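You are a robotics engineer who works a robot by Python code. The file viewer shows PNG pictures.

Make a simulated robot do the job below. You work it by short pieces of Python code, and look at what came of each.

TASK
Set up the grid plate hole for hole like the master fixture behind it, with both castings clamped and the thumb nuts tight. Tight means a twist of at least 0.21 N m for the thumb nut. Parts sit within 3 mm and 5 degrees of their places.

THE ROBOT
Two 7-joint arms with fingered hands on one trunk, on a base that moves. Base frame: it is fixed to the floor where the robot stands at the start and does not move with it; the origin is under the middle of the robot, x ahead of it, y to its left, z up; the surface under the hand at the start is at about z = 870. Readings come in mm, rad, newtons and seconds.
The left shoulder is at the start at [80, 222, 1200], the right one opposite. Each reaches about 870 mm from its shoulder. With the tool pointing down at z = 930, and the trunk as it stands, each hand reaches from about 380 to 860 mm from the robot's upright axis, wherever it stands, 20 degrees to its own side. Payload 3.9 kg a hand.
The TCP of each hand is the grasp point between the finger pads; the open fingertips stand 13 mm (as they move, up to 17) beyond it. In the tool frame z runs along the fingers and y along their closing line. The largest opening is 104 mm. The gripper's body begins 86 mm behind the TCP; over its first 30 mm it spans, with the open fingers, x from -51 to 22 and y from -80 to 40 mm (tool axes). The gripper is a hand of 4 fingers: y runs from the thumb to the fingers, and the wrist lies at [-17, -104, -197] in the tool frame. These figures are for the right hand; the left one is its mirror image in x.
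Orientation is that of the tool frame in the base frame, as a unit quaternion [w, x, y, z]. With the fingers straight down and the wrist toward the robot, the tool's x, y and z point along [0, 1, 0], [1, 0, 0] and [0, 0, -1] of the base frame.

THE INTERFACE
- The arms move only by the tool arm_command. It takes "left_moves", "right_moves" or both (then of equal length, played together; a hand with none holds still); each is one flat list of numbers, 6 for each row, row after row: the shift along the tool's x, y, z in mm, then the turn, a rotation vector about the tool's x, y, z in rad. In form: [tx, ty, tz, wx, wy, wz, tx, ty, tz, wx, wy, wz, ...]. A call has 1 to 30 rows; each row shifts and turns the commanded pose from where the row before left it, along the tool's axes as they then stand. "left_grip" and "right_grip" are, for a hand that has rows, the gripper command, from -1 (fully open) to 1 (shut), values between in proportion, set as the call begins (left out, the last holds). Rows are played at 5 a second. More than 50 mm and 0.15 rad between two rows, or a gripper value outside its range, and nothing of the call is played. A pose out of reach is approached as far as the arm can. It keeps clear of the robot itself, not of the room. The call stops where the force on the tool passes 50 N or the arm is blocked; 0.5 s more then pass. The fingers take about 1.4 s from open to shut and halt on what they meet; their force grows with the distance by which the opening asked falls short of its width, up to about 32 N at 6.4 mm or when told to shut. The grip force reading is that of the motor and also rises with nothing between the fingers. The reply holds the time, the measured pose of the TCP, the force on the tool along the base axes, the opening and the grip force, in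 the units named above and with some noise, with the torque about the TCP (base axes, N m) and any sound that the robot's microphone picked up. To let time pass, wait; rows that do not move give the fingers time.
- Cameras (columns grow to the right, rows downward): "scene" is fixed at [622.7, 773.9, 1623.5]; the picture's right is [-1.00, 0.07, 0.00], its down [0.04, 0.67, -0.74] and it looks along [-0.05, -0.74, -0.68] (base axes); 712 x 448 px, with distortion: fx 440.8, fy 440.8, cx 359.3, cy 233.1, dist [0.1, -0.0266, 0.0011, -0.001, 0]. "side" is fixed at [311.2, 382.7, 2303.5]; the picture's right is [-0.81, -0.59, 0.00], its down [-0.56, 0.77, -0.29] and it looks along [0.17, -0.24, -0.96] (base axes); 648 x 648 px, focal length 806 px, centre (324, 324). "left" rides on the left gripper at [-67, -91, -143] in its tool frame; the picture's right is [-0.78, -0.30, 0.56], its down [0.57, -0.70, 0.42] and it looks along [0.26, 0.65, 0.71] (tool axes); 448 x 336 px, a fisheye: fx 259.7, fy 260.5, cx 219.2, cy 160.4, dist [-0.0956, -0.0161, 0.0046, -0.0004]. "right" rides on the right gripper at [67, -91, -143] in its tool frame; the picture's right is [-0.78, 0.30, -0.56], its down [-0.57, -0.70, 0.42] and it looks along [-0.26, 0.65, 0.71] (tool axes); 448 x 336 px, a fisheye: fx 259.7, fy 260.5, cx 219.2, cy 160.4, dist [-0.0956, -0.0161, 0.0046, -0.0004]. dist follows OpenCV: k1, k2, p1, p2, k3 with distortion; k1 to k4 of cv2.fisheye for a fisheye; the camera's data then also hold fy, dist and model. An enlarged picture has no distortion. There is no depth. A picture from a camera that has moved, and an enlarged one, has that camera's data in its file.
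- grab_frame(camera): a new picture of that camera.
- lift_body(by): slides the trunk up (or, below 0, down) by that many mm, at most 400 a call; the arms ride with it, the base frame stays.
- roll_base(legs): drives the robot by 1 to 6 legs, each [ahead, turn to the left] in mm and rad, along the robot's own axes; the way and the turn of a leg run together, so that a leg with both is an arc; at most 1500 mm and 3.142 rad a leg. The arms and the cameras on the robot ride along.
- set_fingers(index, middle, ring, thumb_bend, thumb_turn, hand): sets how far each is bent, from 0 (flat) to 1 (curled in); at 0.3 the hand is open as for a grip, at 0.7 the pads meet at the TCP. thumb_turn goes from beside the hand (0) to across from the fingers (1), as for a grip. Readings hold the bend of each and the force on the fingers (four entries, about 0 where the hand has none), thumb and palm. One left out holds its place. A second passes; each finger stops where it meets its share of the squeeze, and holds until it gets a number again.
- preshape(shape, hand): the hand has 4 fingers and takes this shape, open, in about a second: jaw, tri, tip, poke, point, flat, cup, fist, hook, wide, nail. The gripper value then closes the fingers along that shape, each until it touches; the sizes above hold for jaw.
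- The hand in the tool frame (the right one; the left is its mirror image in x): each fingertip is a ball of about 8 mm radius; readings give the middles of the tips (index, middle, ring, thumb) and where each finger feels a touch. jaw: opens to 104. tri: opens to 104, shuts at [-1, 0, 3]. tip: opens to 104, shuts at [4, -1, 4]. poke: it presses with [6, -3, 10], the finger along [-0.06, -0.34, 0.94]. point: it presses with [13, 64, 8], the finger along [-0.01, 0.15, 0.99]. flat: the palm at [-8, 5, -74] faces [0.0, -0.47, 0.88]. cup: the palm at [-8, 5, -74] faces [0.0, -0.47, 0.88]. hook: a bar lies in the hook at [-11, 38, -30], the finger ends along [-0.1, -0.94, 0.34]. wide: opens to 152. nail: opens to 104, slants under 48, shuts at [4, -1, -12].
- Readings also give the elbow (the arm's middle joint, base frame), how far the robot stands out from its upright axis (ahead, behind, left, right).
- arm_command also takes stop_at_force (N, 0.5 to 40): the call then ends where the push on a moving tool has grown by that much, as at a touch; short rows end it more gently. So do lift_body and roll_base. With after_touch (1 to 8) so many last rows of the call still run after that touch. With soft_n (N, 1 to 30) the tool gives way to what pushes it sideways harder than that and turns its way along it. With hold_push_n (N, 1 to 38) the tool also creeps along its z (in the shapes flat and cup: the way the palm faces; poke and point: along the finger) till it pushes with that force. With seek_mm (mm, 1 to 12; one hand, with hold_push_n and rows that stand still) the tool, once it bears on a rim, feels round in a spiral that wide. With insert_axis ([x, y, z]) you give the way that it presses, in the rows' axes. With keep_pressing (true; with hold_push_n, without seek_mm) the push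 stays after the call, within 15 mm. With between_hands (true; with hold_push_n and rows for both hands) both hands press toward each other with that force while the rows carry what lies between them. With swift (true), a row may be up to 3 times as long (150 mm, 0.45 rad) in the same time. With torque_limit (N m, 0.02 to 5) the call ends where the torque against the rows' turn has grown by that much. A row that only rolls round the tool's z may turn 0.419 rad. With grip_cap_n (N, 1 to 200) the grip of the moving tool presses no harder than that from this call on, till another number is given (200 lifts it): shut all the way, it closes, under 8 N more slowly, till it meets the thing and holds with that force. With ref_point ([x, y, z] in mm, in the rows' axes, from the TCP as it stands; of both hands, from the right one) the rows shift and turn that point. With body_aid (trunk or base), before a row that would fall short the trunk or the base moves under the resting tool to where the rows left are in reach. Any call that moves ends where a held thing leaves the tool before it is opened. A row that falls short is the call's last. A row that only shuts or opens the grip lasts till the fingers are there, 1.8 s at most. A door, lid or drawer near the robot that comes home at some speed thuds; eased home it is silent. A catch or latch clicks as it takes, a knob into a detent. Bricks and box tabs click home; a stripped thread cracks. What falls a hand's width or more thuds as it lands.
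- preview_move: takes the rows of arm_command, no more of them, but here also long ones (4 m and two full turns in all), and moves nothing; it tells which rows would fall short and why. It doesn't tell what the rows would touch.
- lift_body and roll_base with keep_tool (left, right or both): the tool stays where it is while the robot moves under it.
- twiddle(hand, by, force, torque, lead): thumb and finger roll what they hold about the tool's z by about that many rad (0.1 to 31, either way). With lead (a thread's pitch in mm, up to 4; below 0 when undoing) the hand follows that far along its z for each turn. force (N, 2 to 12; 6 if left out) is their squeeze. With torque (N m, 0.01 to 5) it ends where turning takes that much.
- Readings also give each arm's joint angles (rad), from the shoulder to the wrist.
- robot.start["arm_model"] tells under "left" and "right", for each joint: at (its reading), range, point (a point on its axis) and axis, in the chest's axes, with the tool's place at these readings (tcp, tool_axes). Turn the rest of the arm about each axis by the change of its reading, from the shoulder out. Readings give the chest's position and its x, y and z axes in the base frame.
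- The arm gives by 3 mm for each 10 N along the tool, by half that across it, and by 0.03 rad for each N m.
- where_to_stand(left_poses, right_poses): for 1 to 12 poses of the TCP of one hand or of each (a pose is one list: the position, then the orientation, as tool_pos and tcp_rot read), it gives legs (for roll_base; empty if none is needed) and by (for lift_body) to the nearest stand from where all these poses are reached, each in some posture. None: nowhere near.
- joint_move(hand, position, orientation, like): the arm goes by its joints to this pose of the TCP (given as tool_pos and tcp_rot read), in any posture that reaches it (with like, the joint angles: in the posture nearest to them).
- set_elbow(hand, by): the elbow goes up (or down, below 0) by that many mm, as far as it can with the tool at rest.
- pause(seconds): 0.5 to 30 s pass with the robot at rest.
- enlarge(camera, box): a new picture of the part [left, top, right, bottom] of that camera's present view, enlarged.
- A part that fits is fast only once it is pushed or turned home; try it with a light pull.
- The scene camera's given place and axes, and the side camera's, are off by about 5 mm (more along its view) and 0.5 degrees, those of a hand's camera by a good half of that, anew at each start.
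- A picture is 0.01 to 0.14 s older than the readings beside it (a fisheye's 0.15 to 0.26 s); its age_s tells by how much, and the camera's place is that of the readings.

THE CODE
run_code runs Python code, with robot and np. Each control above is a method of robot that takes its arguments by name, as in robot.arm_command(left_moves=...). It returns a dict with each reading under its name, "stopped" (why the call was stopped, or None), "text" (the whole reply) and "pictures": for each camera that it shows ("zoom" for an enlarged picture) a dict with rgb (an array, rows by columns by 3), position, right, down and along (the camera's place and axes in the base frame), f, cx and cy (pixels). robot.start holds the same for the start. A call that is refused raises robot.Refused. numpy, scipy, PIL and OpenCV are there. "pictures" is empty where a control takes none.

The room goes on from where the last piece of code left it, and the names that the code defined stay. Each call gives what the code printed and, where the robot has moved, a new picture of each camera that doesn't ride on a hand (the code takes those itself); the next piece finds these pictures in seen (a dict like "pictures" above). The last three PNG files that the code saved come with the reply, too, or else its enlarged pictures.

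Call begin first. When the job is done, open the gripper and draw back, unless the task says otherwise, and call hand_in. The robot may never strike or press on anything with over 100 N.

Request:
begin()

```text
The code runs in /workdir/runs/start0.
clock: 0.0
left_tool_pos: [517.5, 310.6, 1175.2]
left_tcp_rot: [0.0, 0.708, 0.707, 0.0]
left_wrist_force: [-0.2, 0.3, -0.5]
left_moment: [-0.01, 0.01, 0.02]
left_finger_gap: 103.5
left_grip_force: 0.0
left_shape: jaw
left_bend: [0.3, 0.3, 0.3, 0.3, 0.98]
left_finger forces: [0.0, 0.1, 0.1, 0.0, 0.1, 0.1]
left_fingertips: [[-11.7, 59.0, 2.8], [11.2, 59.6, 4.2], [35.3, 60.5, 0.1], [-0.5, -59.2, 0.9]]
left_joint angles: [0.525, 1.325, 0.049, 2.211, 1.272, -1.674, 0.745]
left_elbow: [179.9, 492.3, 1162.6]
right_tool_pos: [479.2, -160.8, 1190.5]
right_tcp_rot: [0.0, 0.707, 0.707, 0.0]
right_wrist_force: [-0.2, 0.4, 0.4]
right_moment: [0.02, 0.02, -0.06]
right_finger_gap: 103.5
right_grip_force: 0.1
right_shape: jaw
right_bend: [0.3, 0.3, 0.3, 0.3, 0.98]
right_finger forces: [0.1, 0.0, 0.0, 0.1, 0.0, 0.1]
right_fingertips: [[12.0, 59.6, 3.8], [-11.1, 60.6, 4.0], [-35.2, 58.5, 0.5], [0.0, -60.1, 0.9]]
right_joint angles: [1.166, 1.325, -0.469, 2.035, -1.778, 1.705, -2.251]
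right_elbow: [249.2, -457.6, 1241.0]
trunk travel left (down, up): [-650.0, 290.0]
robot x, y, heading: [2.5, -2.5, 0.001]
stands out: [595.0, 235.0, 570.0, 536.0]
chest position: [0.7, 0.6, 1196.2]
chest axes: [[1.0, 0.0, -0.0002], [0.0, 1.0, 0.0], [0.0002, 0.0, 1.0]]
at 0 s; pictures: scene, side
```

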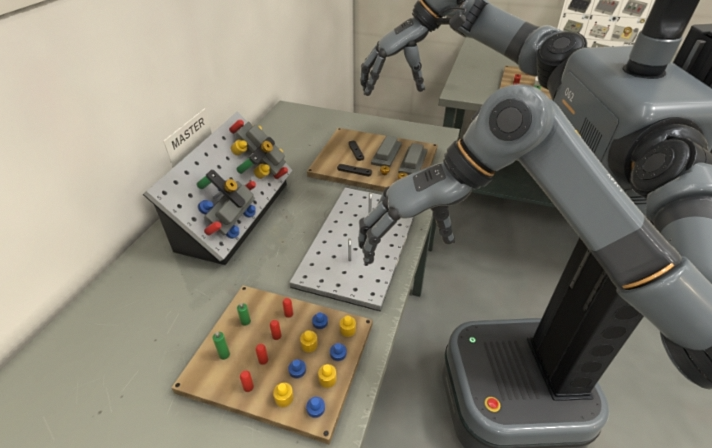

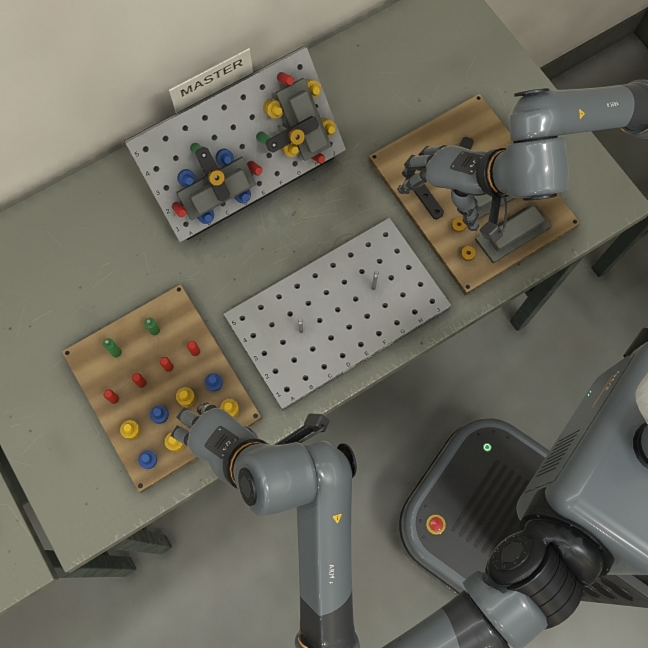

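```python
from PIL import Image
import cv2, os
print(robot.start.keys())
def save(p,name,scale=1):
    im=Image.fromarray(p['rgb'])
    if scale!=1: im=im.resize((int(im.width*scale),int(im.height*scale)),Image.LANCZOS)
    im.save(name)
Z={}
def zoom(cam,box,name):
    r=robot.enlarge(camera=cam,box=box); p=r['pictures']['zoom']; Z[name]=p; save(p,name+'.png'); print(name,p['rgb'].shape,{k:v for k,v in p.items() if k!='rgb'}); return p
zoom('side',[115,30,355,270],'m_side')
zoom('side',[150,120,280,250],'m_side1')
zoom('side',[235,55,355,175],'m_side2')
```

```text
dict_keys(['stopped', 'text', 'clock', 'left_tool_pos', 'left_tcp_rot', 'left_wrist_force', 'left_moment', 'left_finger_gap', 'left_grip_force', 'left_shape', 'left_bend', 'left_finger forces', 'left_fingertips', 'left_joint angles', 'left_elbow', 'right_tool_pos', 'right_tcp_rot', 'right_wrist_force', 'right_moment', 'right_finger_gap', 'right_grip_force', 'right_shape', 'right_bend', 'right_finger forces', 'right_fingertips', 'right_joint angles', 'right_elbow', 'trunk travel left (down, up)', 'robot x, y, heading', 'stands out', 'chest position', 'chest axes', 'pictures', 'arm_model'])
m_side (648, 648, 3) {'position': array([ 311.2,  382.7, 2303.5]), 'right': array([-0.8083, -0.5888,  0.    ]), 'down': array([-0.5632,  0.7731, -0.2917]), 'along': array([ 0.1718, -0.2358, -0.9565]), 'f': 2175.2, 'cx': 564.3, 'cy': 793.8, 'age_s': 0.086}
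m_side1 (648, 648, 3) {'position': array([ 311.2,  382.7, 2303.5]), 'right': array([-0.8083, -0.5888,  0.    ]), 'down': array([-0.5632,  0.7731, -0.2917]), 'along': array([ 0.1718, -0.2358, -0.9565]), 'f': 4015.8, 'cx': 867.3, 'cy': 1016.9, 'age_s': 0.086}
m_side2 (648, 648, 3) {'position': array([ 311.2,  382.7, 2303.5]), 'right': array([-0.8083, -0.5888,  0.    ]), 'down': array([-0.5632,  0.7731, -0.2917]), 'along': array([ 0.1718, -0.2358, -0.9565]), 'f': 4350.4, 'cx': 480.6, 'cy': 1452.6, 'age_s': 0.086}
at 0 s; pictures: m_side.png, m_side1.png, m_side2.png
```

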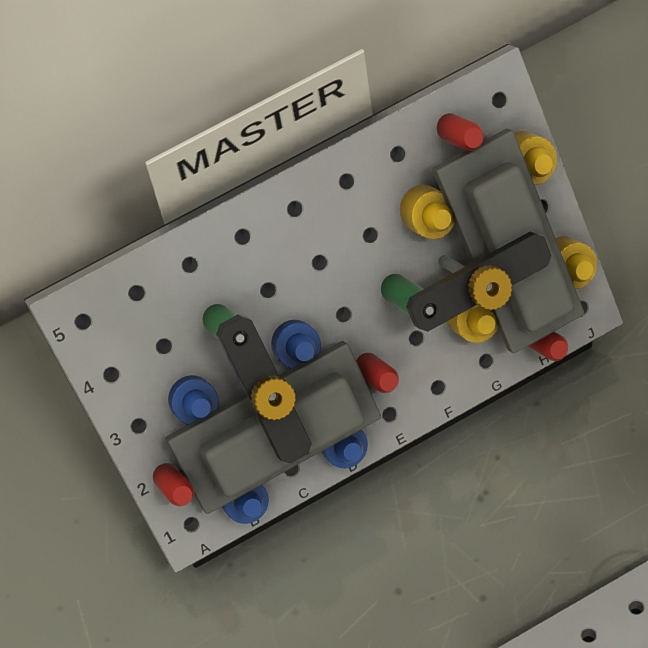

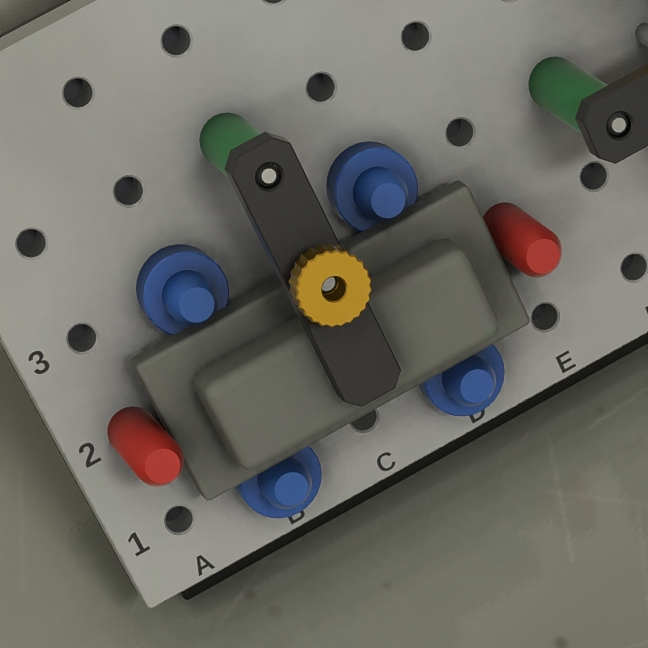

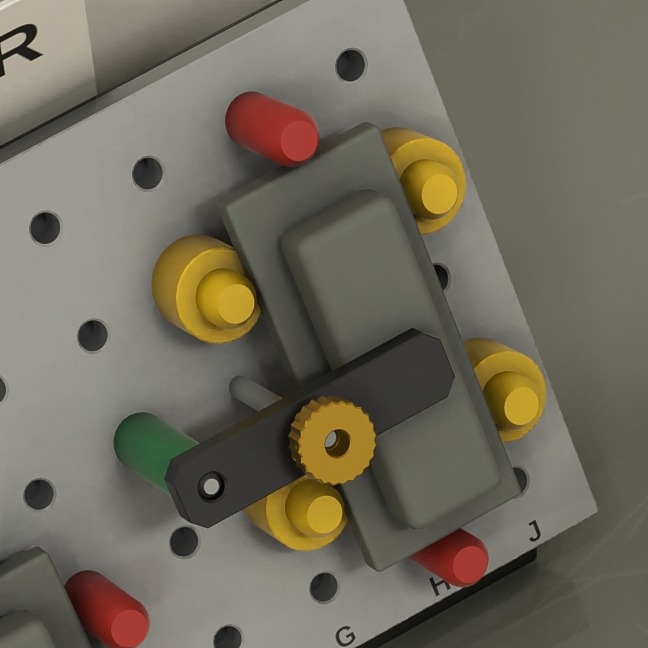

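```python
zoom('side',[215,195,455,435],'p_side')
zoom('side',[55,280,275,500],'tl_side')
zoom('side',[365,85,585,305],'tr_side')
```

```text
p_side (648, 648, 3) {'position': array([ 311.2,  382.7, 2303.5]), 'right': array([-0.8083, -0.5888,  0.    ]), 'down': array([-0.5632,  0.7731, -0.2917]), 'along': array([ 0.1718, -0.2358, -0.9565]), 'f': 2175.2, 'cx': 294.3, 'cy': 348.3, 'age_s': 0.086}
tl_side (648, 648, 3) {'position': array([ 311.2,  382.7, 2303.5]), 'right': array([-0.8083, -0.5888,  0.    ]), 'down': array([-0.5632,  0.7731, -0.2917]), 'along': array([ 0.1718, -0.2358, -0.9565]), 'f': 2373.0, 'cx': 792.3, 'cy': 129.6, 'age_s': 0.086}
tr_side (648, 648, 3) {'position': array([ 311.2,  382.7, 2303.5]), 'right': array([-0.8083, -0.5888,  0.    ]), 'down': array([-0.5632,  0.7731, -0.2917]), 'along': array([ 0.1718, -0.2358, -0.9565]), 'f': 2373.0, 'cx': -120.8, 'cy': 704.0, 'age_s': 0.086}
at 0 s; pictures: p_side.png, tl_side.png, tr_side.png
```

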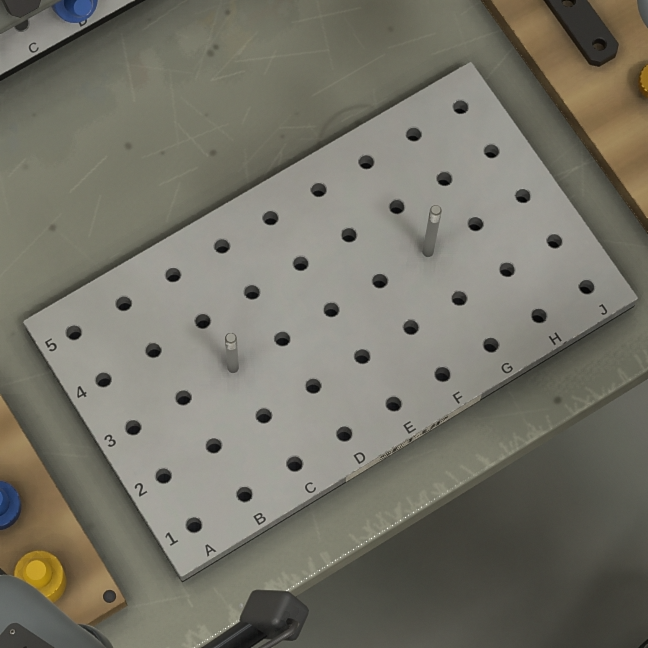

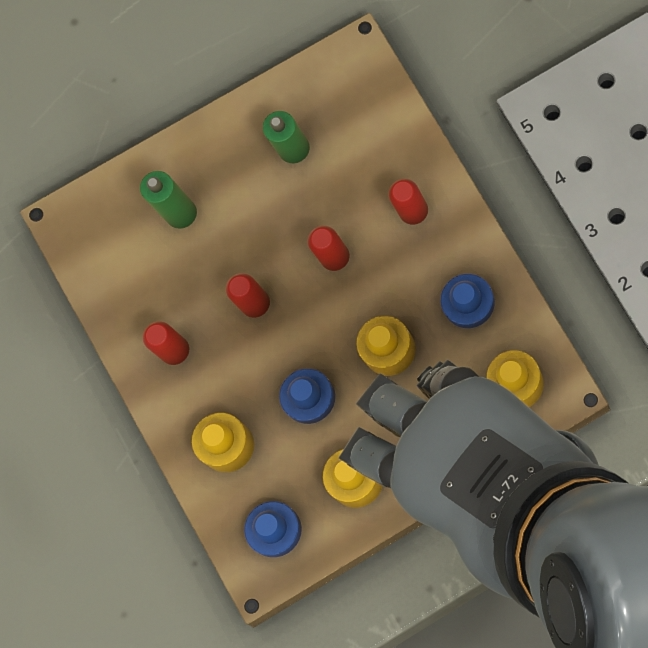

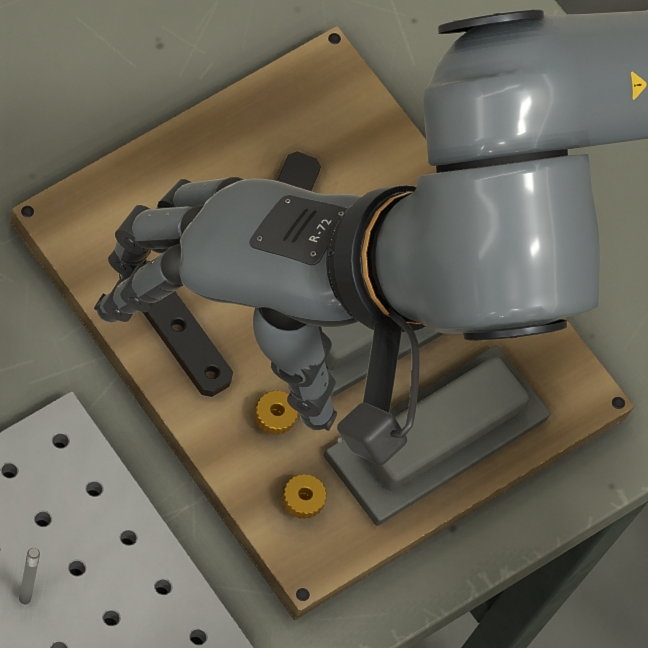

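```python
zoom('scene',[135,100,305,270],'m_scene')
zoom('scene',[165,275,385,445],'tl_scene')
zoom('scene',[300,115,445,205],'tr_scene')
```

```text
m_scene (449, 712, 3) {'position': array([ 622.7,  773.9, 1623.5]), 'right': array([-0.9979,  0.0655,  0.    ]), 'down': array([ 0.0442,  0.6738, -0.7376]), 'along': array([-0.0483, -0.736 , -0.6753]), 'f': 1173.5, 'cx': 718.6, 'cy': 351.0, 'age_s': 0.046}
tl_scene (449, 712, 3) {'position': array([ 622.7,  773.9, 1623.5]), 'right': array([-0.9979,  0.0655,  0.    ]), 'down': array([ 0.0442,  0.6738, -0.7376]), 'along': array([-0.0483, -0.736 , -0.6753]), 'f': 1190.8, 'cx': 578.6, 'cy': -111.0, 'age_s': 0.046}
tr_scene (449, 712, 3) {'position': array([ 622.7,  773.9, 1623.5]), 'right': array([-0.9979,  0.0655,  0.    ]), 'down': array([ 0.0442,  0.6738, -0.7376]), 'along': array([-0.0483, -0.736 , -0.6753]), 'f': 2170.9, 'cx': 291.1, 'cy': 582.4, 'age_s': 0.046}
at 0 s; pictures: m_scene.png, tl_scene.png, tr_scene.png
```

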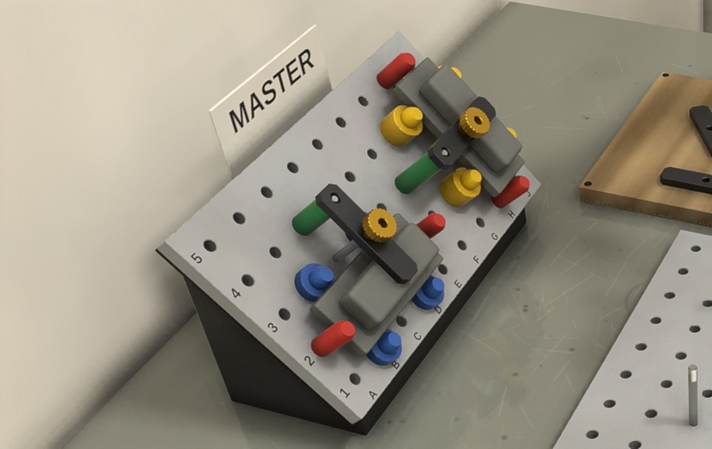

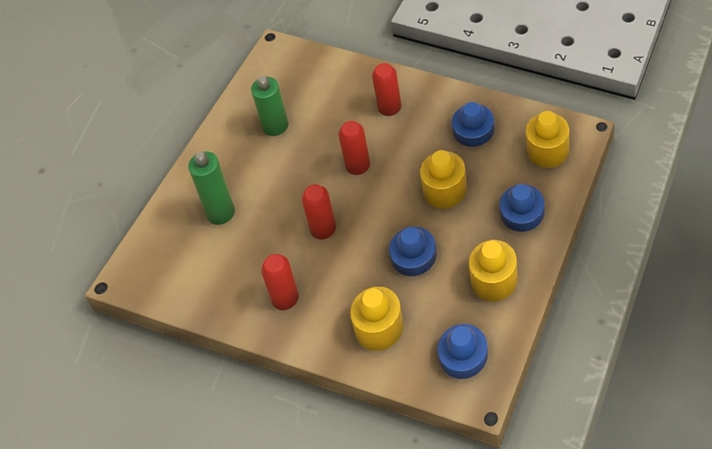

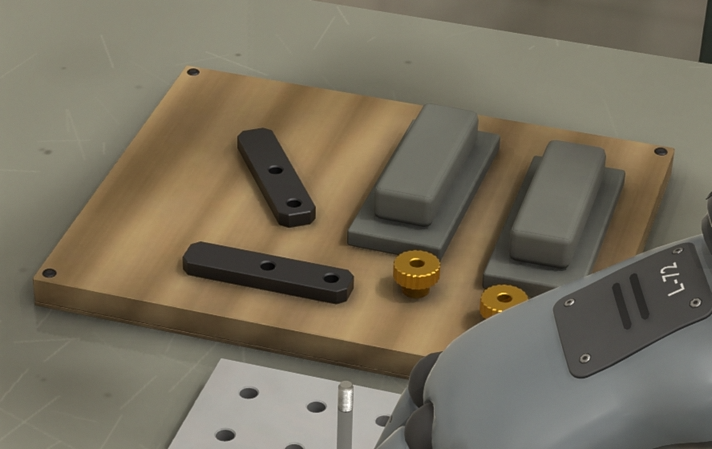

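```python
import time
for c in ['left','right']:
    r=robot.grab_frame(camera=c); p=r['pictures'][c]; Z[c+'0']=p; save(p,c+'0.png',2); print({k:v for k,v in p.items() if k!='rgb'})
zoom('side',[335,345,405,380],'label')
print(r['text'])
print(robot.start['arm_model'])
```

```text
{'position': array([ 426. ,  242.5, 1318.2]), 'right': array([-0.2976, -0.7743, -0.5584]), 'down': array([-0.7011,  0.5743, -0.4227]), 'along': array([ 0.6481,  0.2657, -0.7138]), 'f': 259.7, 'cx': 219.2, 'cy': 160.4, 'fy': 260.5, 'dist': array([-0.0956, -0.0161,  0.0046, -0.0004]), 'model': 'fisheye', 'age_s': 0.231}
{'position': array([ 388.8,  -92.7, 1333.2]), 'right': array([ 0.2975, -0.7757,  0.5566]), 'down': array([-0.7017, -0.573 , -0.4235]), 'along': array([ 0.6474, -0.2646, -0.7147]), 'f': 259.7, 'cx': 219.2, 'cy': 160.4, 'fy': 260.5, 'dist': array([-0.0956, -0.0161,  0.0046, -0.0004]), 'model': 'fisheye', 'age_s': 0.195}
label (648, 648, 3) {'position': array([ 311.2,  382.7, 2303.5]), 'right': array([-0.8083, -0.5888,  0.    ]), 'down': array([-0.5632,  0.7731, -0.2917]), 'along': array([ 0.1718, -0.2358, -0.9565]), 'f': 7457.9, 'cx': -101.8, 'cy': -32.4, 'age_s': 0.086}
taken
{'left': {'at': [0.52465, 1.32558, 0.04869, 2.21116, 1.27165, -1.67412, 0.74508], 'range': [[-1.15192, 2.96706], [-0.40143, 2.56563], [-2.56563, 2.56563], [0.03491, 2.51327], [-2.86234, 2.86234], [-2.00713, 2.00713], [-3.00197, 3.00197]], 'point': [[69.8, 153.5, 0.1], [80.1, 222.2, 2.7], [102.6, 304.6, -12.5], [180.3, 492.7, -32.7], [258.4, 439.4, 29.3], [412.6, 328.2, 175.4], [445.7, 328.2, 131.5]], 'axis': [[0.0, -0.9553, -0.2956], [0.8655, -0.148, 0.4786], [-0.2598, -0.9495, 0.1761], [0.47, -0.2836, -0.8359], [-0.5212, 0.675, -0.5221], [-0.5421, -0.7344, -0.4083], [-0.6018, 0.0002, 0.7987]], 'slides': [False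, False, False, False, False, False, False], 'tcp': [517.0, 311.4, -21.1], 'tool_axes': [[0.0009, 1.0, 0.0004], [1.0, -0.0009, -0.0001], [-0.0001, 0.0004, -1.0]]}, 'right': {'at': [1.16518, 1.32401, -0.46984, 2.03488, -1.77832, 1.70449, -2.25217], 'range': [[-1.15192, 2.96706], [-0.40143, 2.56563], [-2.56563, 2.56563], [0.03491, 2.51327], [-2.86234, 2.86234], [-2.00713, 2.00713], [-3.00197, 3.00197]], 'point': [[69.8, -153.6, 0.1], [88.7, -219.4, 12.0], [130.1, -295.5, 16.9], [247.9, -460.3, 45.2], [315.7, -394.1, 106.9], [374.4, -177.0, 189.9], [407.5, -176.9, 145.9]], 'axis': [[0.0, -0.9554, 0.2955], [-0.3944, -0.2715, -0.8779], [0.4778, -0.8766, 0.0565], [-0.5214, -0.2313, 0.8214], [0.4183, 0.7697, 0.4822], [-0.6203, 0.6299, -0.4674], [0.6019, 0.0002, -0.7986]], 'slides': [False, False, False, False, False, False, False], 'tcp': [478.9, -160.1, -6.7], 'tool_axes': [[0.0, 1.0, 0.0002], [1.0, 0.0, 0.0001], [0.0001, 0.0002, -1.0]]}}
at 0 s; pictures: left0.png, right0.png, label.png
```

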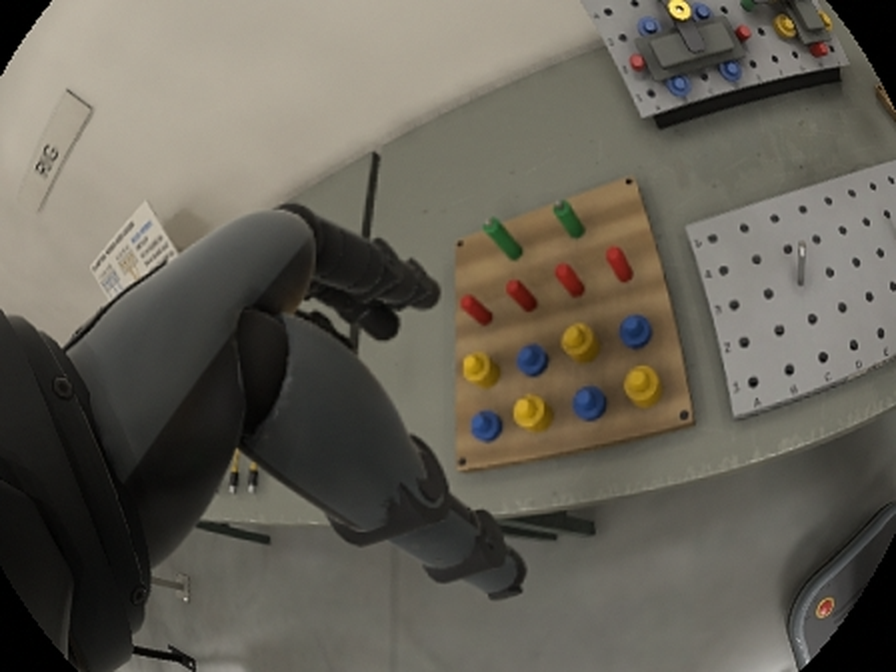

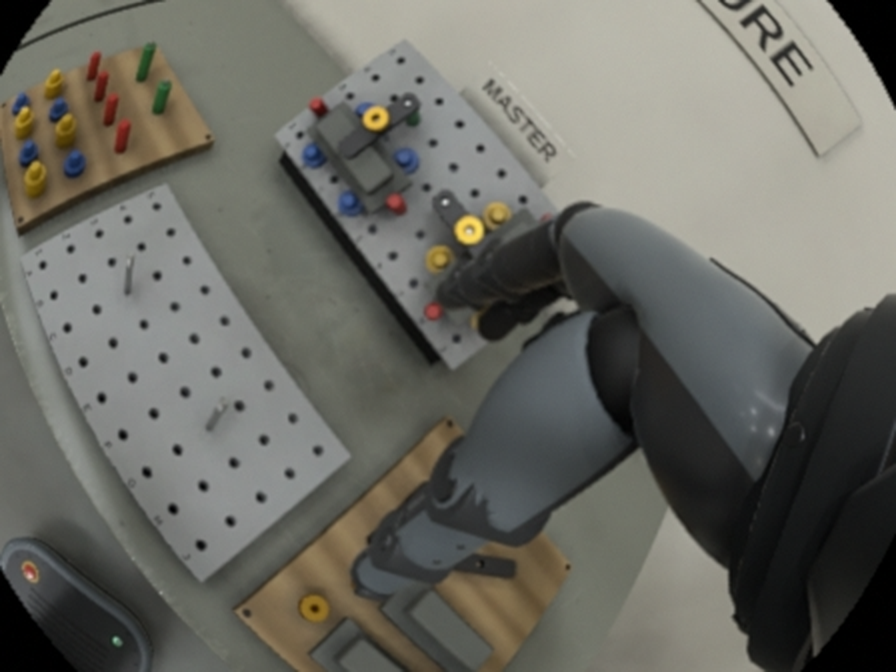

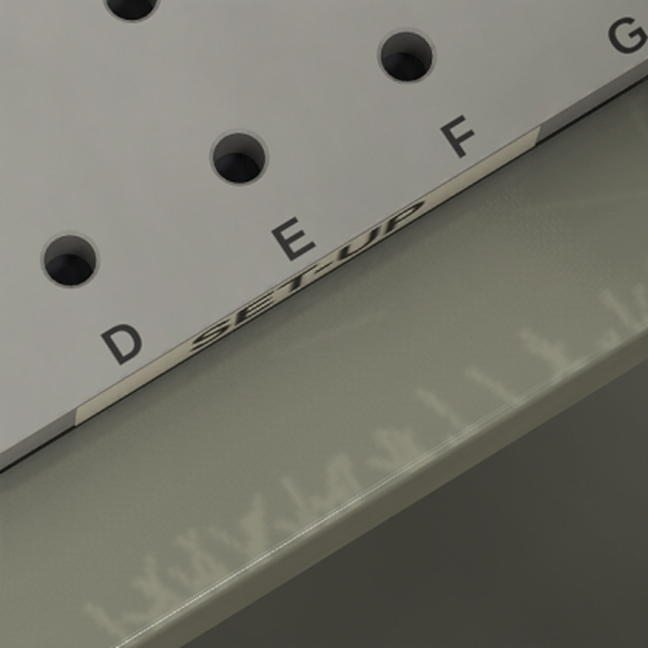

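```python
lib = r'''
import numpy as np, cv2, pickle
from PIL import Image, ImageDraw
from scipy.spatial.transform import Rotation as Rot
from scipy.optimize import least_squares
np.set_printoptions(precision=3,suppress=True,linewidth=160)
def q2R(q): return Rot.from_quat([q[1],q[2],q[3],q[0]]).as_matrix()
def R2q(R):
    q=Rot.from_matrix(R).as_quat(); return [q[3],q[0],q[1],q[2]]
def rv(v): return Rot.from_rotvec(v).as_matrix()
def camR(p):
    M=np.array([p['right'],p['down'],p['along']],float).T
    u,s,vt=np.linalg.svd(M); return u@vt
def proj_c(p,Xc):
    Xc=np.atleast_2d(Xc)
    fx=p['f']; fy=p.get('fy',fx)
    if p.get('model')=='fisheye':
        k=p['dist']; r=np.hypot(Xc[:,0],Xc[:,1]); th=np.arctan2(r,Xc[:,2])
        td=th*(1+k[0]*th**2+k[1]*th**4+k[2]*th**6+k[3]*th**8); s=td/np.maximum(r,1e-9)
        x=Xc[:,0]*s; y=Xc[:,1]*s
    else:
        x=Xc[:,0]/Xc[:,2]; y=Xc[:,1]/Xc[:,2]
        if 'dist' in p and p['dist'] is not None:
            k1,k2,p1,p2,k3=p['dist']; r2=x*x+y*y; f=1+k1*r2+k2*r2**2+k3*r2**3
            x,y=x*f+2*p1*x*y+p2*(r2+2*x*x), y*f+p1*(r2+2*y*y)+2*p2*x*y
    return np.c_[fx*x+p['cx'],fy*y+p['cy']]
def proj(p,X):
    return proj_c(p,(np.atleast_2d(X)-p['position'])@camR(p))
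def ray(p,uv):
    uv=np.atleast_2d(np.array(uv,float)); fx=p['f']; fy=p.get('fy',fx)
    x=(uv[:,0]-p['cx'])/fx; y=(uv[:,1]-p['cy'])/fy
    if p.get('model')=='fisheye':
        k=p['dist']; td=np.hypot(x,y); th=td.copy()
        for i in range(30): th=td/(1+k[0]*th**2+k[1]*th**4+k[2]*th**6+k[3]*th**8)
        s=np.sin(th)/np.maximum(td,1e-9); d=np.c_[x*s,y*s,np.cos(th)]
    else:
        if 'dist' in p and p['dist'] is not None:
            u=cv2.undistortPoints(np.c_[x,y].reshape(-1,1,2),np.eye(3),np.array(p['dist'],float)).reshape(-1,2); x,y=u[:,0],u[:,1]
        d=np.c_[x,y,np.ones_like(x)]; d/=np.linalg.norm(d,axis=1)[:,None]
    return d@camR(p).T
def onz(p,uv,z):
    d=ray(p,uv); t=(z-p['position'][2])/d[:,2]; return p['position']+d*t[:,None]
def tri(obs):
    A=np.zeros((3,3)); b=np.zeros(3); L=[]
    for p,uv in obs:
        d=ray(p,uv)[0]; M=np.eye(3)-np.outer(d,d); A+=M; b+=M@p['position']; L.append((M,p['position']))
    X=np.linalg.solve(A,b); return X,[float(np.linalg.norm(M@(X-o))) for M,o in L]
'''
open('lib.py','w').write(lib); exec(lib)
def blobs(p,thr=70,amin=30,amax=2000):
    g=cv2.cvtColor(p['rgb'],cv2.COLOR_RGB2GRAY)
    m=(g<thr).astype(np.uint8)
    n,l,st,c=cv2.connectedComponentsWithStats(m)
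    return np.array([c[i] for i in range(1,n) if amin<st[i,4]<amax])
p=Z['p_side']
H=cv2.getPerspectiveTransform(np.float32([[0,0],[8,0],[8,4],[0,4]]),np.float32([[194,525],[587,287],[461,107],[73,333]]))
G=np.array([[i,j] for j in range(5) for i in range(9)],float)
g=cv2.perspectiveTransform(G[None],H)[0]
B=blobs(p,105,80,400)
obs=[]
for k in range(45):
    d=np.linalg.norm(B-g[k],axis=1); 
    if d.min()<4: obs.append((k,B[d.argmin()]))
print(len(obs))
for z in [870,880,890]:
    X=onz(p,[o[1] for o in obs],z); A=np.c_[G[[o[0] for o in obs]],np.ones(len(obs))]
    s=np.linalg.lstsq(A,X[:,:2],rcond=None)[0]; print(z,s,np.linalg.norm(s[:2],axis=1),np.abs(A@s-X[:,:2]).max())
print(tri([(p,[194,525]),(Z['tl_scene'],[614,53]),(Z['left0'],[753/2,382/2])]))
print(tri([(p,[73,333]),(Z['tl_scene'],[432,6.5]),(Z['left0'],[713/2,238/2])]))
print(tri([(p,[461,107]),(Z['tr_scene'],[249,393]),(Z['right0'],[318/2,450/2])]))
```

```text
43
870 [[-14.931 -36.958]
 [ 37.035 -14.9  ]
 [550.414 169.325]] [39.86 39.92] 0.21561527101903266
880 [[-14.827 -36.701]
 [ 36.776 -14.796]
 [548.746 170.813]] [39.582 39.641] 0.21411115332784902
890 [[-14.723 -36.443]
 [ 36.518 -14.692]
 [547.077 172.302]] [39.304 39.363] 0.21260703563712013
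(array([549.731, 164.777, 882.033]), [6.548807777072933, 5.019651359569718, 5.22545858323472])
(array([696.378, 105.428, 880.838]), [6.881544112171378, 5.419952523515662, 6.2919750511289605])
(array([ 578.798, -194.174,  874.838]), [9.3257885841143, 5.982532550245637, 6.636064394728034])
at 0 s; pictures: none, as the robot has not moved
```

```python
lib2 = r'''
S={'r':None}
def upd(r):
    if 'left_tool_pos' in r or 'right_tool_pos' in r:
        if S['r'] is None: S['r']={}
        S['r'].update({k:v for k,v in r.items() if k!='pictures'})
    return r
def pose(h,r=None):
    r=r or S['r']; return np.array(r[h+'_tool_pos'],float), q2R(r[h+'_tcp_rot'])
def st(h,r=None):
    r=r or S['r']; P,R=pose(h,r)
    print(h,'t',r.get('clock'),'P',P.round(1),'yaw %.1f'%np.degrees(np.arctan2(R[1,1],R[0,1])),'zax',R[:,2].round(3),'F',r[h+'_wrist_force'],'M',r[h+'_moment'],'gap',r[h+'_finger_gap'],'gf',r[h+'_grip_force'],'ff',r[h+'_finger forces'],'stop',r.get('stopped'))
def Rdown(yaw):
    # yaw (deg): heading of tool y axis (thumb->fingers)
    a=np.radians(yaw); y=np.array([np.cos(a),np.sin(a),0]); z=np.array([0,0,-1.]); return np.c_[np.cross(y,z),y,z]
def mkrows(P0,R0,P1,R1,step=40,astep=0.13,n=None):
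    w=Rot.from_matrix(R0.T@R1).as_rotvec()
    if n is None: n=max(1,int(np.ceil(max(np.linalg.norm(P1-P0)/step,np.linalg.norm(w)/astep))))
    rows=[];R=R0.copy()
    for i in range(n):
        rows.append(list(R.T@((P1-P0)/n))+list(w/n)); R=R@rv(w/n)
    return rows
def cmd(h,rows,grip=None,**kw):
    a={h+'_moves':[float(x) for r in rows for x in r]}
    if grip is not None: a[h+'_grip']=float(grip)
    return upd(robot.arm_command(**a,**kw))
def goto(h,P=None,R=None,step=40,astep=0.13,grip=None,still=0,**kw):
    P0,R0=pose(h); P=P0 if P is None else np.array(P,float); R=R0 if R is None else R
    rows=mkrows(P0,R0,P,R,step,astep)+[[0]*6]*still
    while rows:
        r=cmd(h,rows[:30],grip,**kw); rows=rows[30:]
        if r['stopped']: print('STOPPED',r['stopped']); break
    return r
def rel(h,d,step=40,grip=None,still=0,**kw):
    P0,R0=pose(h); return goto(h,P0+np.array(d,float),R0,step=step,grip=grip,still=still,**kw)
def preview(h,wps):
    P0,R0=pose(h); rows=[]
    for P,R in wps:
        rows+=mkrows(P0,R0,np.array(P,float),R,n=1); P0,R0=np.array(P,float),R
    return robot.preview_move(**{h+'_moves':[float(x) for r in rows for x in r]})
def wait(s=0.5): return upd(robot.pause(seconds=s))
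def grab(c):
    r=robot.grab_frame(camera=c); upd(r); return r['pictures'][c]
def gripval(gap): return 1-2*gap/104.
'''
open('lib2.py','w').write(lib2); exec(lib2)
upd(robot.start)
r=upd(robot.preshape(shape='tip',hand='left')); print(r['text'])
zoom('scene',[340,150,500,280],'a'); p=grab('left'); save(p,'b.png',2)
r=cmd('left',[[0]*6],grip=gripval(30)); print(r['text']); print(r['pictures'].keys())
zoom('scene',[340,150,500,280],'c')
```

```text
clock: 0.9
left_tool_pos: [517.4, 310.6, 1175.2]
left_tcp_rot: [0.0, 0.708, 0.707, 0.0]
left_wrist_force: [-0.2, 0.5, 0.1]
left_moment: [0.02, 0.01, 0.04]
left_finger_gap: 98.2
left_grip_force: 0.1
left_shape: tip
left_bend: [0.32, 0.9, 0.92, 0.3, 0.98]
left_finger forces: [0.0, 0.0, 0.0, 0.1, 0.0, 0.1]
left_fingertips: [[-11.7, 57.7, 3.1], [10.3, -3.3, -41.7], [29.7, -8.0, -49.0], [-0.5, -59.2, 0.9]]
left_joint angles: [0.524, 1.326, 0.049, 2.211, 1.272, -1.674, 0.745]
left_elbow: [182.7, 490.5, 1163.9]
right_tool_pos: [479.1, -160.8, 1190.5]
right_tcp_rot: [0.0, 0.707, 0.707, 0.0]
right_wrist_force: [0.1, 0.9, -0.3]
right_moment: [0.02, -0.01, 0.03]
right_finger_gap: 103.5
right_grip_force: 0.1
right_shape: jaw
right_bend: [0.3, 0.3, 0.3, 0.3, 0.98]
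right_finger forces: [0.0, 0.0, 0.0, 0.1, 0.0, 0.0]
right_fingertips: [[12.0, 59.6, 3.8], [-11.1, 60.6, 4.0], [-35.2, 58.5, 0.5], [0.0, -60.1, 0.9]]
right_joint angles: [1.166, 1.325, -0.469, 2.035, -1.778, 1.705, -2.251]
right_elbow: [249.2, -457.6, 1241.0]
trunk travel left (down, up): [-650.0, 290.0]
robot x, y, heading: [2.5, -2.5, 0.001]
stands out: [585.0, 235.0, 570.0, 536.0]
chest position: [0.6, 0.6, 1196.2]
chest axes: [[1.0, 0.0, -0.0001], [0.0, 1.0, 0.0], [0.0001, 0.0, 1.0]]
a (449, 712, 3) {'position': array([ 622.7,  773.9, 1623.5]), 'right': array([-0.998,  0.066,  0.   ]), 'down': array([ 0.044,  0.674, -0.738]), 'along': array([-0.048, -0.736, -0.675]), 'f': 1526.4, 'cx': 147.8, 'cy': 286.7, 'age_s': 0.078}
clock: 3.0
left_tool_pos: [517.5, 310.6, 1175.2]
left_tcp_rot: [0.0, 0.708, 0.706, 0.0]
left_wrist_force: [-0.6, 0.3, 0.6]
left_mean force: [-0.07, 0.03, 0.11]
left_moment: [0.02, -0.03, 0.04]
left_finger_gap: 29.5
left_grip_force: 0.0
left_shape: tip
left_bend: [0.6, 0.93, 0.95, 0.59, 1.0]
left_finger forces: [0.1, 0.0, 0.0, 0.1, 0.0, 0.0]
left_fingertips: [[-8.5, 20.8, 3.8], [11.2, -2.1, -44.6], [30.6, -6.8, -54.2], [0.2, -23.6, 3.0]]
left_joint angles: [0.525, 1.326, 0.049, 2.211, 1.272, -1.674, 0.745]
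left_elbow: [182.9, 493.3, 1162.0]
right_tool_pos: [479.2, -160.8, 1190.5]
right_tcp_rot: [0.0, 0.707, 0.707, 0.0]
right_wrist_force: [-0.1, -0.3, 0.4]
right_mean force: [0.14, 0.06, -0.22]
right_moment: [0.01, 0.0, -0.01]
right_finger_gap: 103.5
right_grip_force: 0.2
right_shape: jaw
right_bend: [0.3, 0.3, 0.3, 0.3, 0.98]
right_finger forces: [0.1, 0.0, 0.0, 0.0, 0.0, 0.1]
right_fingertips: [[12.0, 59.6, 3.8], [-11.1, 60.6, 4.0], [-35.2, 58.5, 0.5], [0.0, -60.1, 0.9]]
right_joint angles: [1.166, 1.325, -0.469, 2.035, -1.778, 1.705, -2.251]
right_elbow: [249.2, -457.6, 1241.0]
left joints allow a turn about the tool's z of: [2.094, -2.618]
trunk travel left (down, up): [-650.0, 290.0]
robot x, y, heading: [2.5, -2.5, 0.001]
stands out: [566.0, 235.0, 570.0, 536.0]
chest position: [0.7, 0.6, 1196.2]
chest axes: [[1.0, 0.0, -0.0001], [0.0, 1.0, 0.0], [0.0001, 0.0, 1.0]]
dict_keys([])
c (449, 712, 3) {'position': array([ 622.7,  773.9, 1623.5]), 'right': array([-0.998,  0.066,  0.   ]), 'down': array([ 0.044,  0.674, -0.738]), 'along': array([-0.048, -0.736, -0.675]), 'f': 1526.4, 'cx': 147.8, 'cy': 286.7, 'age_s': 0.058}
at 3 s; pictures: scene, side, a.png, b.png, c.png
```

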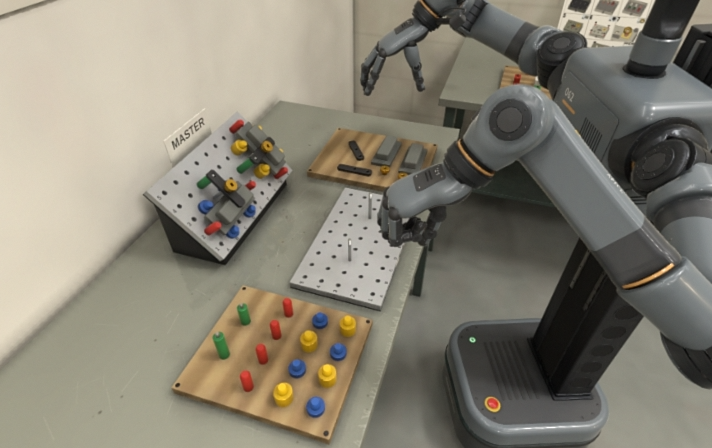

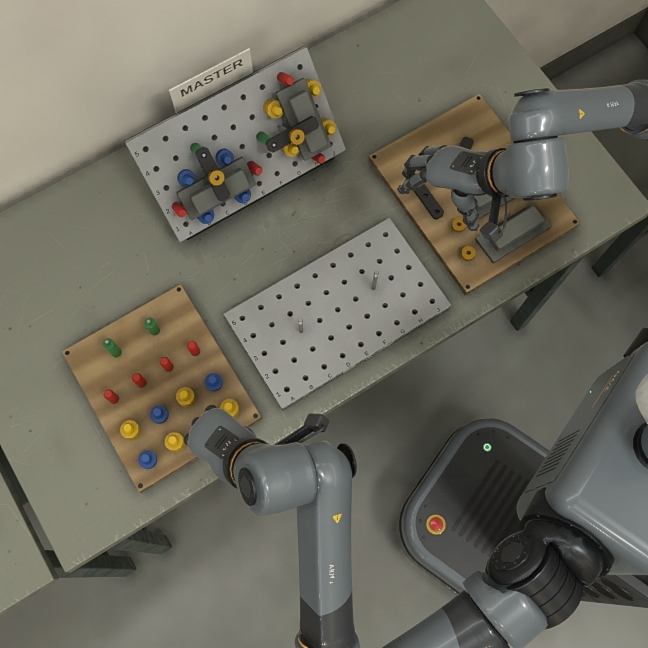

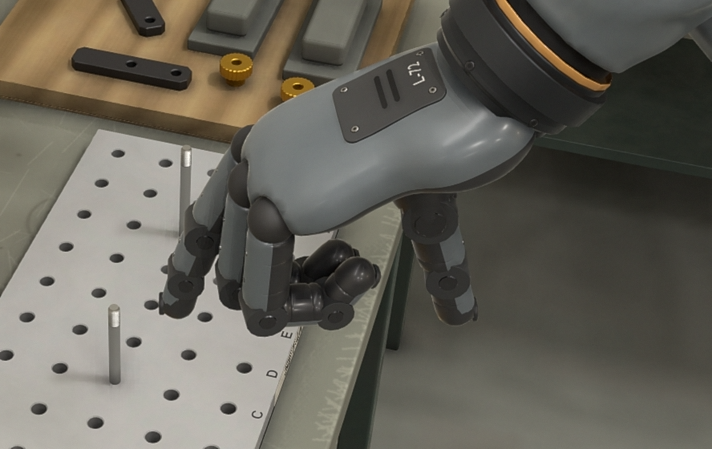

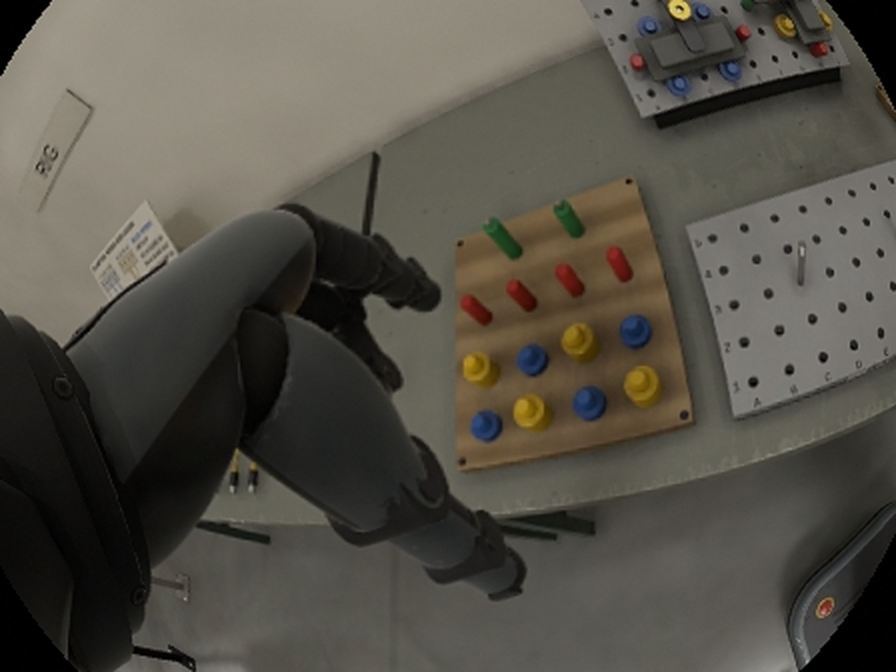

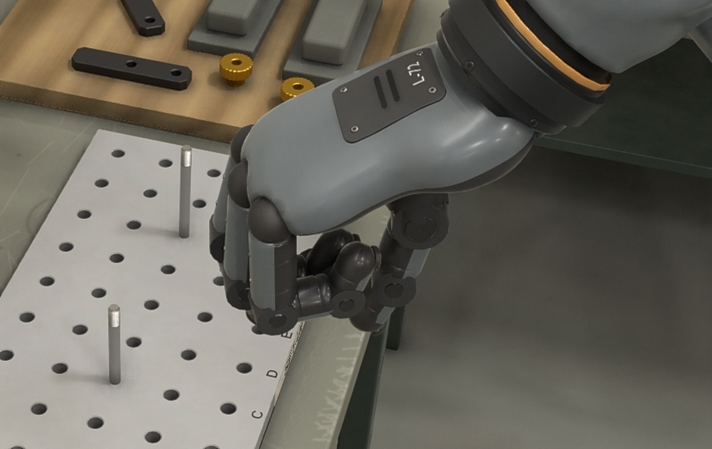

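```python
PL=dict(o=np.array([549.,166,882]),yaw=np.radians(-21.95),pitch=40.)
def plate(i,j,z=0,PL_=None):
    q=PL_ or PL; a=q['yaw']; f=np.array([np.cos(a),np.sin(a),0]); rgt=np.array([np.sin(a),-np.cos(a),0])
    return q['o']+q['pitch']*(i*rgt+j*f)+np.array([0,0,z])
def hole(n,z=0): return plate('ABCDEFGHJ'.index(n[0]),int(n[1])-1,z)
for n in ['A1','B1','D3','G2','G4','J2','J4','H5']: print(n,hole(n))
print(preview('left',[([560,170,1060],Rdown(-22))])['text'])
r=goto('left',[560,170,1060],Rdown(-22)); st('left')
r=wait(0.5); st('left')
p=grab('left'); save(p,'a.png',2)
zoom('left',[224,60,448,228],'b')
```

```text
A1 [549. 166. 882.]
B1 [534.048 128.9   882.   ]
D3 [578.345  24.795 882.   ]
G2 [496.389 -71.554 882.   ]
G4 [ 570.59  -101.458  882.   ]
J2 [ 466.485 -145.755  882.   ]
J4 [ 540.686 -175.659  882.   ]
H5 [ 592.738 -153.51   882.   ]
every row is in reach
left fingertips at the last pose, as now bent (base frame): [[576.0, 155.0, 1057.0], [561.0, 182.0, 1106.0], [565.0, 201.0, 1115.0], [539.0, 179.0, 1058.0]]
left t 4.5 P [ 558.9  169.2 1059.2] yaw -22.0 zax [-0.002  0.003 -1.   ] F [-0.3, -0.1, -0.5] M [0.03, 0.0, -0.02] gap 30.3 gf 0.0 ff [0.0, 0.0, 0.0, 0.0, 0.0, 0.0] stop None
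left t 5.0 P [ 559.1  169.3 1059.4] yaw -21.9 zax [ 0.002  0.004 -1.   ] F [-0.3, 0.5, 0.0] M [0.03, -0.01, -0.01] gap 30.3 gf 0.0 ff [0.0, 0.1, 0.0, 0.0, 0.0, 0.0] stop None
b (448, 448, 3) {'position': array([ 449.6,  140.3, 1203.6]), 'right': array([-0.566, -0.607, -0.558]), 'down': array([-0.434,  0.795, -0.423]), 'along': array([ 0.701,  0.003, -0.713]), 'f': 244.1, 'cx': -4.7, 'cy': 264.0, 'age_s': 0.227}
at 5 s; pictures: scene, side, a.png, b.png
```

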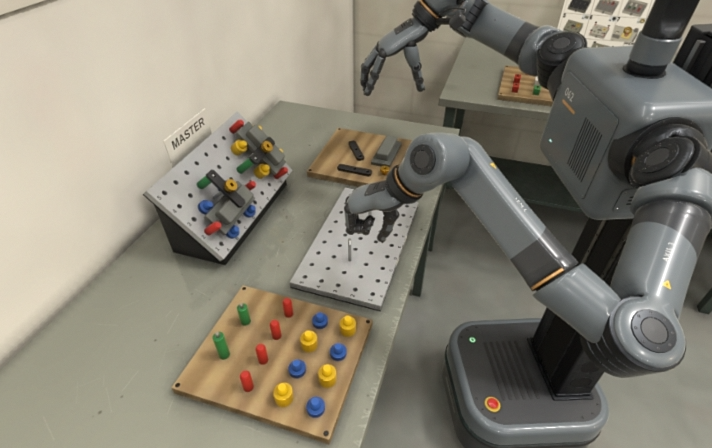

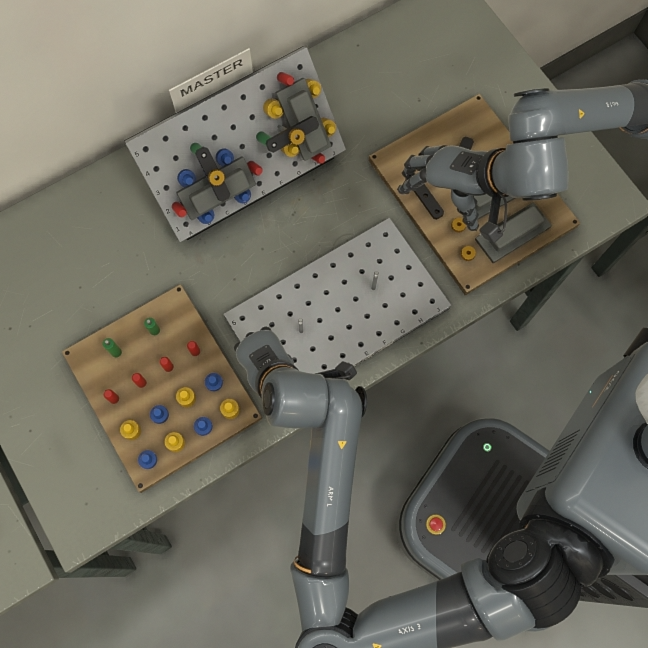

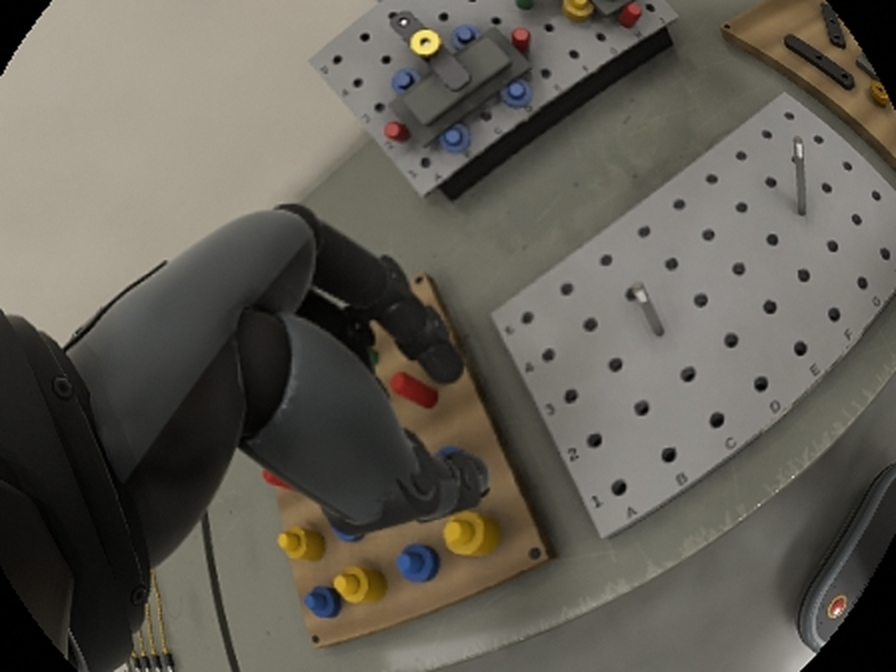

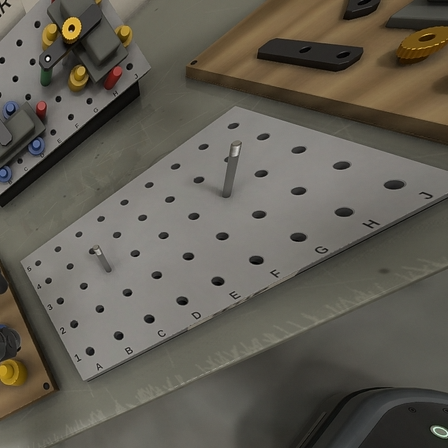

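```python
A=[];t0=time.time()
for i in range(8):
    r=robot.grab_frame(camera='left'); p=r['pictures']['left']; A.append(np.r_[p['position'],p['along']*1000,p['right']*1000])
print(r.keys(), time.time()-t0)
A=np.array(A); print(A.std(0)); print(A[:3])
A=[]
for i in range(8):
    r=wait(0.5); P,R=pose('left'); A.append(np.r_[P,Rot.from_matrix(R@Rdown(-22).T).as_rotvec()*1000]); 
A=np.array(A); print(A, A.std(0)); print(r['left_tcp_rot'], r['left_elbow'], r['clock'])
p=grab('left'); P,R=pose('left'); print(R.T@(p['position']-P), R.T@camR(p))
zoom('left',[260,130,380,250],'b')
```

```text
dict_keys(['stopped', 'text', 'taken', 'pictures']) 6.420775413513184
[0. 0. 0. 0. 0. 0. 0. 0. 0.]
[[ 449.6  140.3 1203.6  700.8    3.  -713.4 -565.8 -606.7 -558.3]
 [ 449.6  140.3 1203.6  700.8    3.  -713.4 -565.8 -606.7 -558.3]
 [ 449.6  140.3 1203.6  700.8    3.  -713.4 -565.8 -606.7 -558.3]]
[[ 559.2    169.4   1059.3      2.775   -0.539    1.38 ]
 [ 559.3    169.4   1059.9      2.775   -0.539    1.38 ]
 [ 559.3    169.3   1060.       2.775   -0.539    1.38 ]
 [ 559.3    169.3   1060.       2.775   -0.539    1.38 ]
 [ 559.3    169.3   1060.       2.775   -0.539    1.38 ]
 [ 559.3    169.4   1060.       2.775   -0.539    1.38 ]
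 [ 559.3    169.4   1060.       2.775   -0.539    1.38 ]
 [ 559.3    169.3   1060.       2.775   -0.539    1.38 ]] [0.033 0.05  0.229 0.    0.    0.   ]
[-0.001, 0.829, 0.56, 0.001] [238.3, 448.3, 1111.9] 9.1
[ -67.44   -90.704 -143.539] [[-0.776  0.574  0.263]
 [-0.298 -0.7    0.649]
 [ 0.556  0.425  0.714]]
b (448, 448, 3) {'position': array([ 449.9,  140.2, 1203.4]), 'right': array([-0.566, -0.607, -0.558]), 'down': array([-0.435,  0.795, -0.423]), 'along': array([ 0.701,  0.003, -0.714]), 'f': 680.5, 'cx': -108.9, 'cy': 118.1, 'age_s': 0.233}
at 9 s; pictures: scene, side, b.png
```

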